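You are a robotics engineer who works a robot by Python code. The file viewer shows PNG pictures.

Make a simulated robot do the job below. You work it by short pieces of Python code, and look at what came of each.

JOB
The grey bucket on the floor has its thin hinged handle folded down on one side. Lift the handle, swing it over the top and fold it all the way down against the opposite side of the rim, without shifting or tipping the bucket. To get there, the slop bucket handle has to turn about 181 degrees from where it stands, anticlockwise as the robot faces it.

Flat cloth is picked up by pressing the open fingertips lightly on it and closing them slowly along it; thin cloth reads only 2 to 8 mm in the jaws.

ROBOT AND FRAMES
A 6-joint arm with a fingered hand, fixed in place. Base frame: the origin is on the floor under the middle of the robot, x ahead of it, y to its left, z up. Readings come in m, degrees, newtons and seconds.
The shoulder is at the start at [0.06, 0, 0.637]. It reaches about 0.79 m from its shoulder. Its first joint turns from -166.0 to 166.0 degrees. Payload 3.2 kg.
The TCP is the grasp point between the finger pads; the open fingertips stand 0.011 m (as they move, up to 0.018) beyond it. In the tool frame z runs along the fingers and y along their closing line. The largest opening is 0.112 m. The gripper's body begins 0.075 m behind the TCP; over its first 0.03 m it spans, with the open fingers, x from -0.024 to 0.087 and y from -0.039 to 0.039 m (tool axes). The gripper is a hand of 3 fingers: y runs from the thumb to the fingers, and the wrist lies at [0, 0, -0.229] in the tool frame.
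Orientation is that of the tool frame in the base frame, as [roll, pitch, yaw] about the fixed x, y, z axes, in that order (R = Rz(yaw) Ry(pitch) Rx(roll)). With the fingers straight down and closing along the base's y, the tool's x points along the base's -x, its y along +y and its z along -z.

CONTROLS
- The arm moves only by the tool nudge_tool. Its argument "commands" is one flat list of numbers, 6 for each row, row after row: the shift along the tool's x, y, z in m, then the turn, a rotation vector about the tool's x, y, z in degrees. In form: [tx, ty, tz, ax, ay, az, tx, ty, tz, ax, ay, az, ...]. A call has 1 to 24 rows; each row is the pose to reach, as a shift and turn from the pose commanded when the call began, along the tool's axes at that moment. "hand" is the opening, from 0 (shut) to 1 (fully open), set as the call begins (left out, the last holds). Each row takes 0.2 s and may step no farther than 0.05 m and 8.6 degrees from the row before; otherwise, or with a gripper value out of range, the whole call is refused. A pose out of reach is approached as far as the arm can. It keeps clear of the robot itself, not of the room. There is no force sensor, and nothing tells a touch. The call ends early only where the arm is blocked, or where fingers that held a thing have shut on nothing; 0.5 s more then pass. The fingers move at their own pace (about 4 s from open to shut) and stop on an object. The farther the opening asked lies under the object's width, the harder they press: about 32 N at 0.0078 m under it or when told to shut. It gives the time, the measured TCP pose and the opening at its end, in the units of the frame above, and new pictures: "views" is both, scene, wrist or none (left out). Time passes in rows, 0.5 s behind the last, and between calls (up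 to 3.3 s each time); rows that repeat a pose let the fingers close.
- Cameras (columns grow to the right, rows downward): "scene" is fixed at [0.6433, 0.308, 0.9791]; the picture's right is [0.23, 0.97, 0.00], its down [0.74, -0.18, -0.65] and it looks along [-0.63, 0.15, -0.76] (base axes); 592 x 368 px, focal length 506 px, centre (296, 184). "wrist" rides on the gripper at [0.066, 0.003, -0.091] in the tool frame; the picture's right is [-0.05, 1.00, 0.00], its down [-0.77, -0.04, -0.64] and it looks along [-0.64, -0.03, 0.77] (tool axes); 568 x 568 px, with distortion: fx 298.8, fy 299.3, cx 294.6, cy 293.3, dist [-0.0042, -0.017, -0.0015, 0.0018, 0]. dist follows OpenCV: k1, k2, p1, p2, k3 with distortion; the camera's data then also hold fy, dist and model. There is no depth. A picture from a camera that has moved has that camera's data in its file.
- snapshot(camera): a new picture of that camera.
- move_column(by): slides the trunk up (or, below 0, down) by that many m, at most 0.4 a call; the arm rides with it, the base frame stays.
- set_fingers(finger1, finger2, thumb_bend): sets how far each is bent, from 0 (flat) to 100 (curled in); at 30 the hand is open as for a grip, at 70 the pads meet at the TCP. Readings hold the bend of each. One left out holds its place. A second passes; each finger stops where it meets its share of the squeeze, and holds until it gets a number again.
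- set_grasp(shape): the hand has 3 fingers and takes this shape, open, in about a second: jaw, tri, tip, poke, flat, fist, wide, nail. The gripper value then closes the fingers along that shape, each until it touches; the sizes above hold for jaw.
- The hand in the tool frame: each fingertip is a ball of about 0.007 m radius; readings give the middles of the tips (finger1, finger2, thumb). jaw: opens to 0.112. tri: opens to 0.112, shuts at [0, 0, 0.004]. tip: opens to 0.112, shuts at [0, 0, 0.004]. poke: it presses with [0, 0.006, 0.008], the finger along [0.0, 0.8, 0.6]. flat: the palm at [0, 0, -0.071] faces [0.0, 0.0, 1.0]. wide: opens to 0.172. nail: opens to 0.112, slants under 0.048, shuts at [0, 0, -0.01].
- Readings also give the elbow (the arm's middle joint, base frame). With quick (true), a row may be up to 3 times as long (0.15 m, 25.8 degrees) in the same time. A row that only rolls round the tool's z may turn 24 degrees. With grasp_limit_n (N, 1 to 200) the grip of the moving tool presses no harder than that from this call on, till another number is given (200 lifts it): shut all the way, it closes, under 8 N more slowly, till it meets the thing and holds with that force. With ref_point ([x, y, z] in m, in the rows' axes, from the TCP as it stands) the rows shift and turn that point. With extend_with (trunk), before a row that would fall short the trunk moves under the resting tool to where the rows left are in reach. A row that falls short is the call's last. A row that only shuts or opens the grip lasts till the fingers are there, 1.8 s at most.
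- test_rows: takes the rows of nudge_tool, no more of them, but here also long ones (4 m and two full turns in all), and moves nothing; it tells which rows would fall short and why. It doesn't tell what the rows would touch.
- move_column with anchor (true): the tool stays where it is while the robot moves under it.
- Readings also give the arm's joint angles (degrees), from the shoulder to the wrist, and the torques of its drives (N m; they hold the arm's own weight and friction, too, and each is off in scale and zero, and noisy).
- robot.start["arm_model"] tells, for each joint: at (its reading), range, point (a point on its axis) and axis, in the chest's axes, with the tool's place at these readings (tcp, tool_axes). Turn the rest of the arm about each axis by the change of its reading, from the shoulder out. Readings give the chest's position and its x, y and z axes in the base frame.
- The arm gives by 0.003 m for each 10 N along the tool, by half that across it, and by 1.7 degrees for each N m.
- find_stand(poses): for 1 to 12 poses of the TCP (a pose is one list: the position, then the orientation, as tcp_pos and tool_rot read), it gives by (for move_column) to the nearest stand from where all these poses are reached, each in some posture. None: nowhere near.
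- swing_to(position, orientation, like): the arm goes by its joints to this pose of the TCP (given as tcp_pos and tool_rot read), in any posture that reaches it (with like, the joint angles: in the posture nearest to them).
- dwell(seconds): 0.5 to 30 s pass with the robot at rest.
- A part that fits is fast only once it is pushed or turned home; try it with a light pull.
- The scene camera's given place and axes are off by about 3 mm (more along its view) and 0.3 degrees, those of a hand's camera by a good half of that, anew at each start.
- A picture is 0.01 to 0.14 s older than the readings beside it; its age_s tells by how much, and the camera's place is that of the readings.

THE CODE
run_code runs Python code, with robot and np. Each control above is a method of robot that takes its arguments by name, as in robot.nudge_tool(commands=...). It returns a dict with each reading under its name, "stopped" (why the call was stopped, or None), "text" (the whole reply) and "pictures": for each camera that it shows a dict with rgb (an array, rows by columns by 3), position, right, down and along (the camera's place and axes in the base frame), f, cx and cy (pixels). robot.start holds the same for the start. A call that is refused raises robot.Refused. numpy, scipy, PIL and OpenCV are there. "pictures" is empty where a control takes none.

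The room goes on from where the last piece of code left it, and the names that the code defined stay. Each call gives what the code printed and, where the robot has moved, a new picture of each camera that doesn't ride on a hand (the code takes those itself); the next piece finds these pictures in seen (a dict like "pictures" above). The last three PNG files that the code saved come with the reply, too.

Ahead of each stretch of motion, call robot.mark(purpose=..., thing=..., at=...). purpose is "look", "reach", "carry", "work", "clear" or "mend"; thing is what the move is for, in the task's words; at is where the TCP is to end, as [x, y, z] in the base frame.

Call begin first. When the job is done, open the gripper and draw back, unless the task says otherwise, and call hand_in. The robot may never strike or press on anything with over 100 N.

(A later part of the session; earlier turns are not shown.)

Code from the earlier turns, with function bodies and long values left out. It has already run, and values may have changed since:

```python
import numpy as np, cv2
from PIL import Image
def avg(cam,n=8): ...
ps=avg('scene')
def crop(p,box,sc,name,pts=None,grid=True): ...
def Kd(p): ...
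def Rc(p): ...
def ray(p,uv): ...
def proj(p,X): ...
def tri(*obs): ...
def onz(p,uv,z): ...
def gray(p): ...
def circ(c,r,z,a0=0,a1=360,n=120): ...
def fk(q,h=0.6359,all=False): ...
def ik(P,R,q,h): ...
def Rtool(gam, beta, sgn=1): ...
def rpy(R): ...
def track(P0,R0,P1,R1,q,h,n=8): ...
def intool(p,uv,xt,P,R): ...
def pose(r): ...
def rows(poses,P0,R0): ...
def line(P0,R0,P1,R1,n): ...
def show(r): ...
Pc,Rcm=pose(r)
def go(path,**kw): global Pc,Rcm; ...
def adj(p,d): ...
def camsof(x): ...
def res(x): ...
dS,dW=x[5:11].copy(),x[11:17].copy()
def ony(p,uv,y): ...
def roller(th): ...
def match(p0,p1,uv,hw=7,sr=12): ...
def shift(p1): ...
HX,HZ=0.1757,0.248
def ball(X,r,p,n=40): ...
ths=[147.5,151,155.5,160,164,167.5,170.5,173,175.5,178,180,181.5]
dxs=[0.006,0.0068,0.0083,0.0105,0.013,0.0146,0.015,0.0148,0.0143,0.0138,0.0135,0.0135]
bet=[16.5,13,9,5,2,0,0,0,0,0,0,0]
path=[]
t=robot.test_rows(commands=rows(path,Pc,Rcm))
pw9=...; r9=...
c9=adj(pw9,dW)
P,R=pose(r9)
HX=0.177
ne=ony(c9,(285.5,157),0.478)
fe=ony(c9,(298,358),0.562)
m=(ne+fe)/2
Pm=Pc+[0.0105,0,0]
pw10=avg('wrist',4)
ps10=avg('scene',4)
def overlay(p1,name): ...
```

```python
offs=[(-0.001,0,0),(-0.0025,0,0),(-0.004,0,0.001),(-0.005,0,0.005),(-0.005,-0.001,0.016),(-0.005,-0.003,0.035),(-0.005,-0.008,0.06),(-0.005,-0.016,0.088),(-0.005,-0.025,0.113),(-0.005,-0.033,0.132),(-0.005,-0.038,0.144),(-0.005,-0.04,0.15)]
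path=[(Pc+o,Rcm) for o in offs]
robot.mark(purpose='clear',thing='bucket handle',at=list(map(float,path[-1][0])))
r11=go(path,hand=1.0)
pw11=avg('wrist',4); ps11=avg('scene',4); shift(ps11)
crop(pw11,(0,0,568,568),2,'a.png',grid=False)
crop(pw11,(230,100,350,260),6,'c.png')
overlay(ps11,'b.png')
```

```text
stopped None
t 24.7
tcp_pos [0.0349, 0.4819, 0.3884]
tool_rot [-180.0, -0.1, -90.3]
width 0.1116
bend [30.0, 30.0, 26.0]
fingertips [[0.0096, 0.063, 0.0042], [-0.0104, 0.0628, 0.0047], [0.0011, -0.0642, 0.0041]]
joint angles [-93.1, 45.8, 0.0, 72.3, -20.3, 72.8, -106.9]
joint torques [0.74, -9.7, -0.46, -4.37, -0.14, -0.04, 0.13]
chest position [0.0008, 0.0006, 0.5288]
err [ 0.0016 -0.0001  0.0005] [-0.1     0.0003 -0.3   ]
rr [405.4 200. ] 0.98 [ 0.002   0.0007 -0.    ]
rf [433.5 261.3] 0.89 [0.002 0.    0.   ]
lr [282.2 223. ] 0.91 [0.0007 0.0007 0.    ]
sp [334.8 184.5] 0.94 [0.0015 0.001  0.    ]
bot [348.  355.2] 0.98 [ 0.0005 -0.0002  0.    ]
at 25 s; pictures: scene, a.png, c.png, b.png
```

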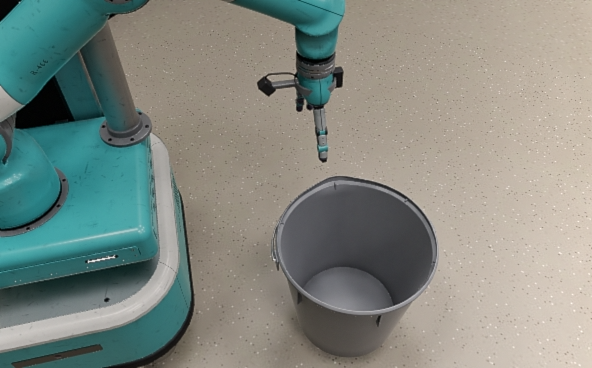

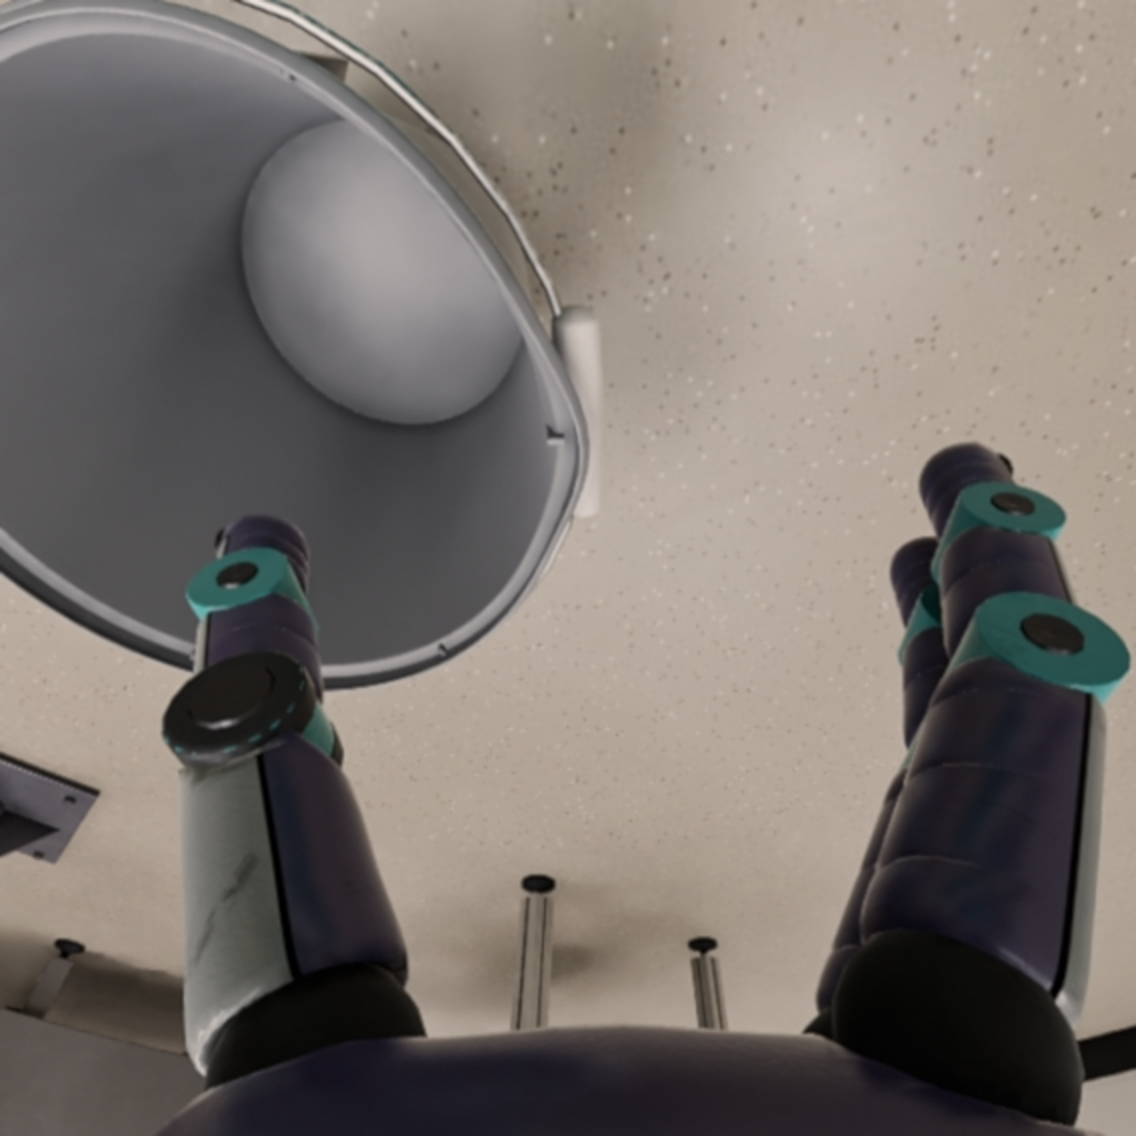

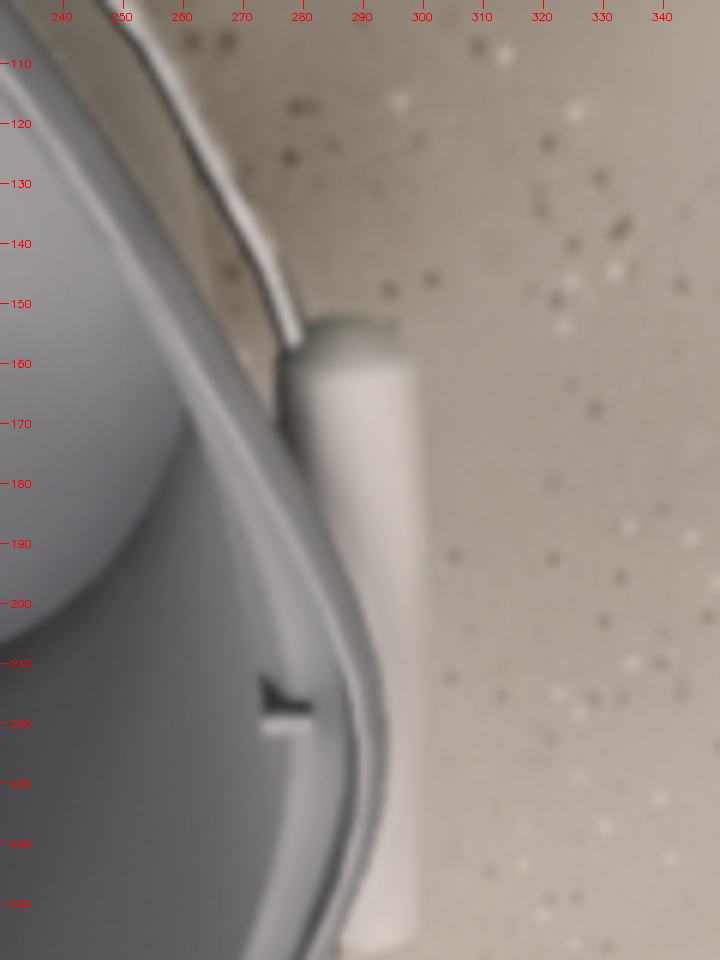

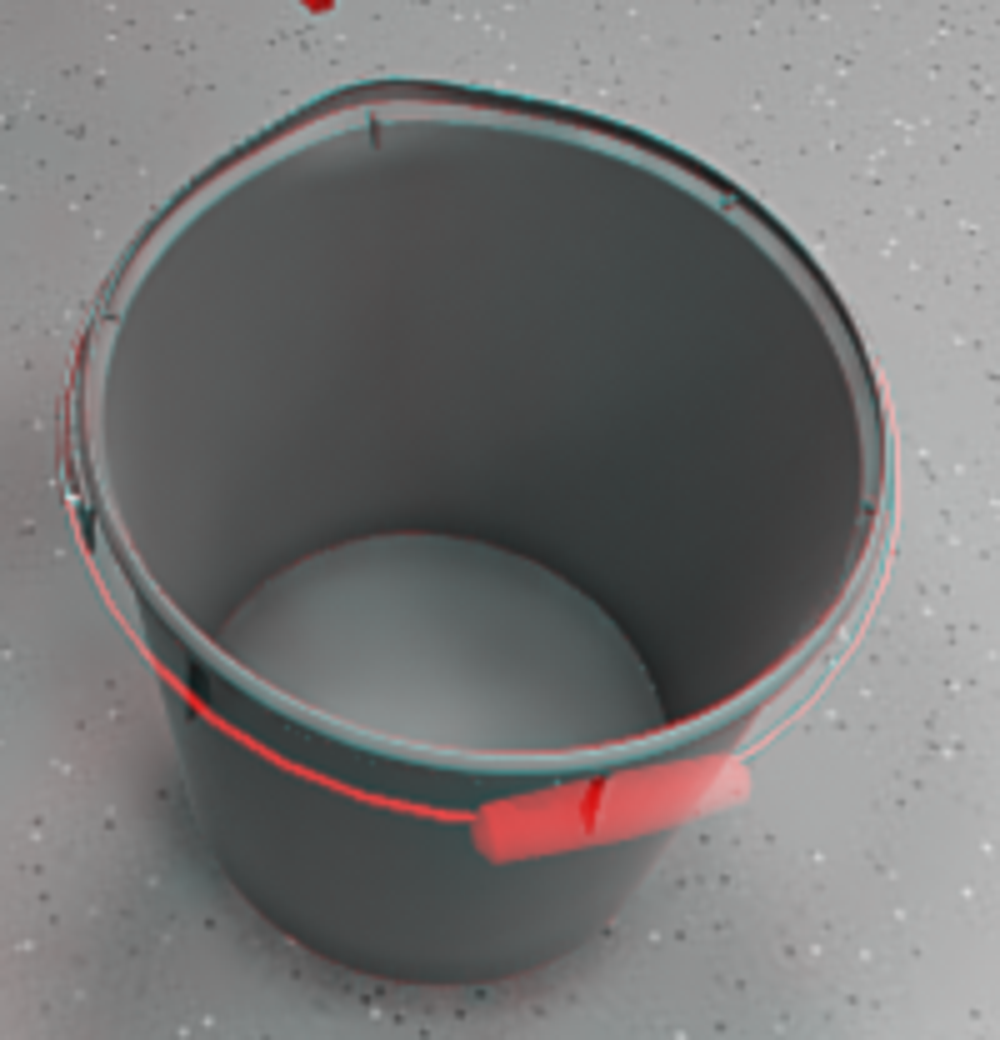

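```python
c11=adj(pw11,dW); HX=0.1875
ne=ony(c11,(287.5,157.5),0.479); fe=ony(c11,(291,253.5),0.563); m=(ne+fe)/2
th=np.degrees(np.arctan2(m[2]-HZ,m[0]-HX))%360
print(ne,fe,ony(c11,(278.5,156.5),0.4795),'theta',th,'turned',th+2.9)
```

```text
[0.0413 0.479  0.2486] [0.0436 0.563  0.2422] [0.0481 0.4795 0.2429] theta 181.03423456588447 turned 183.93423456588448
at 25 s; pictures: none, as the robot has not moved
```

Request:
hand_in()

```text
Handed in.
```

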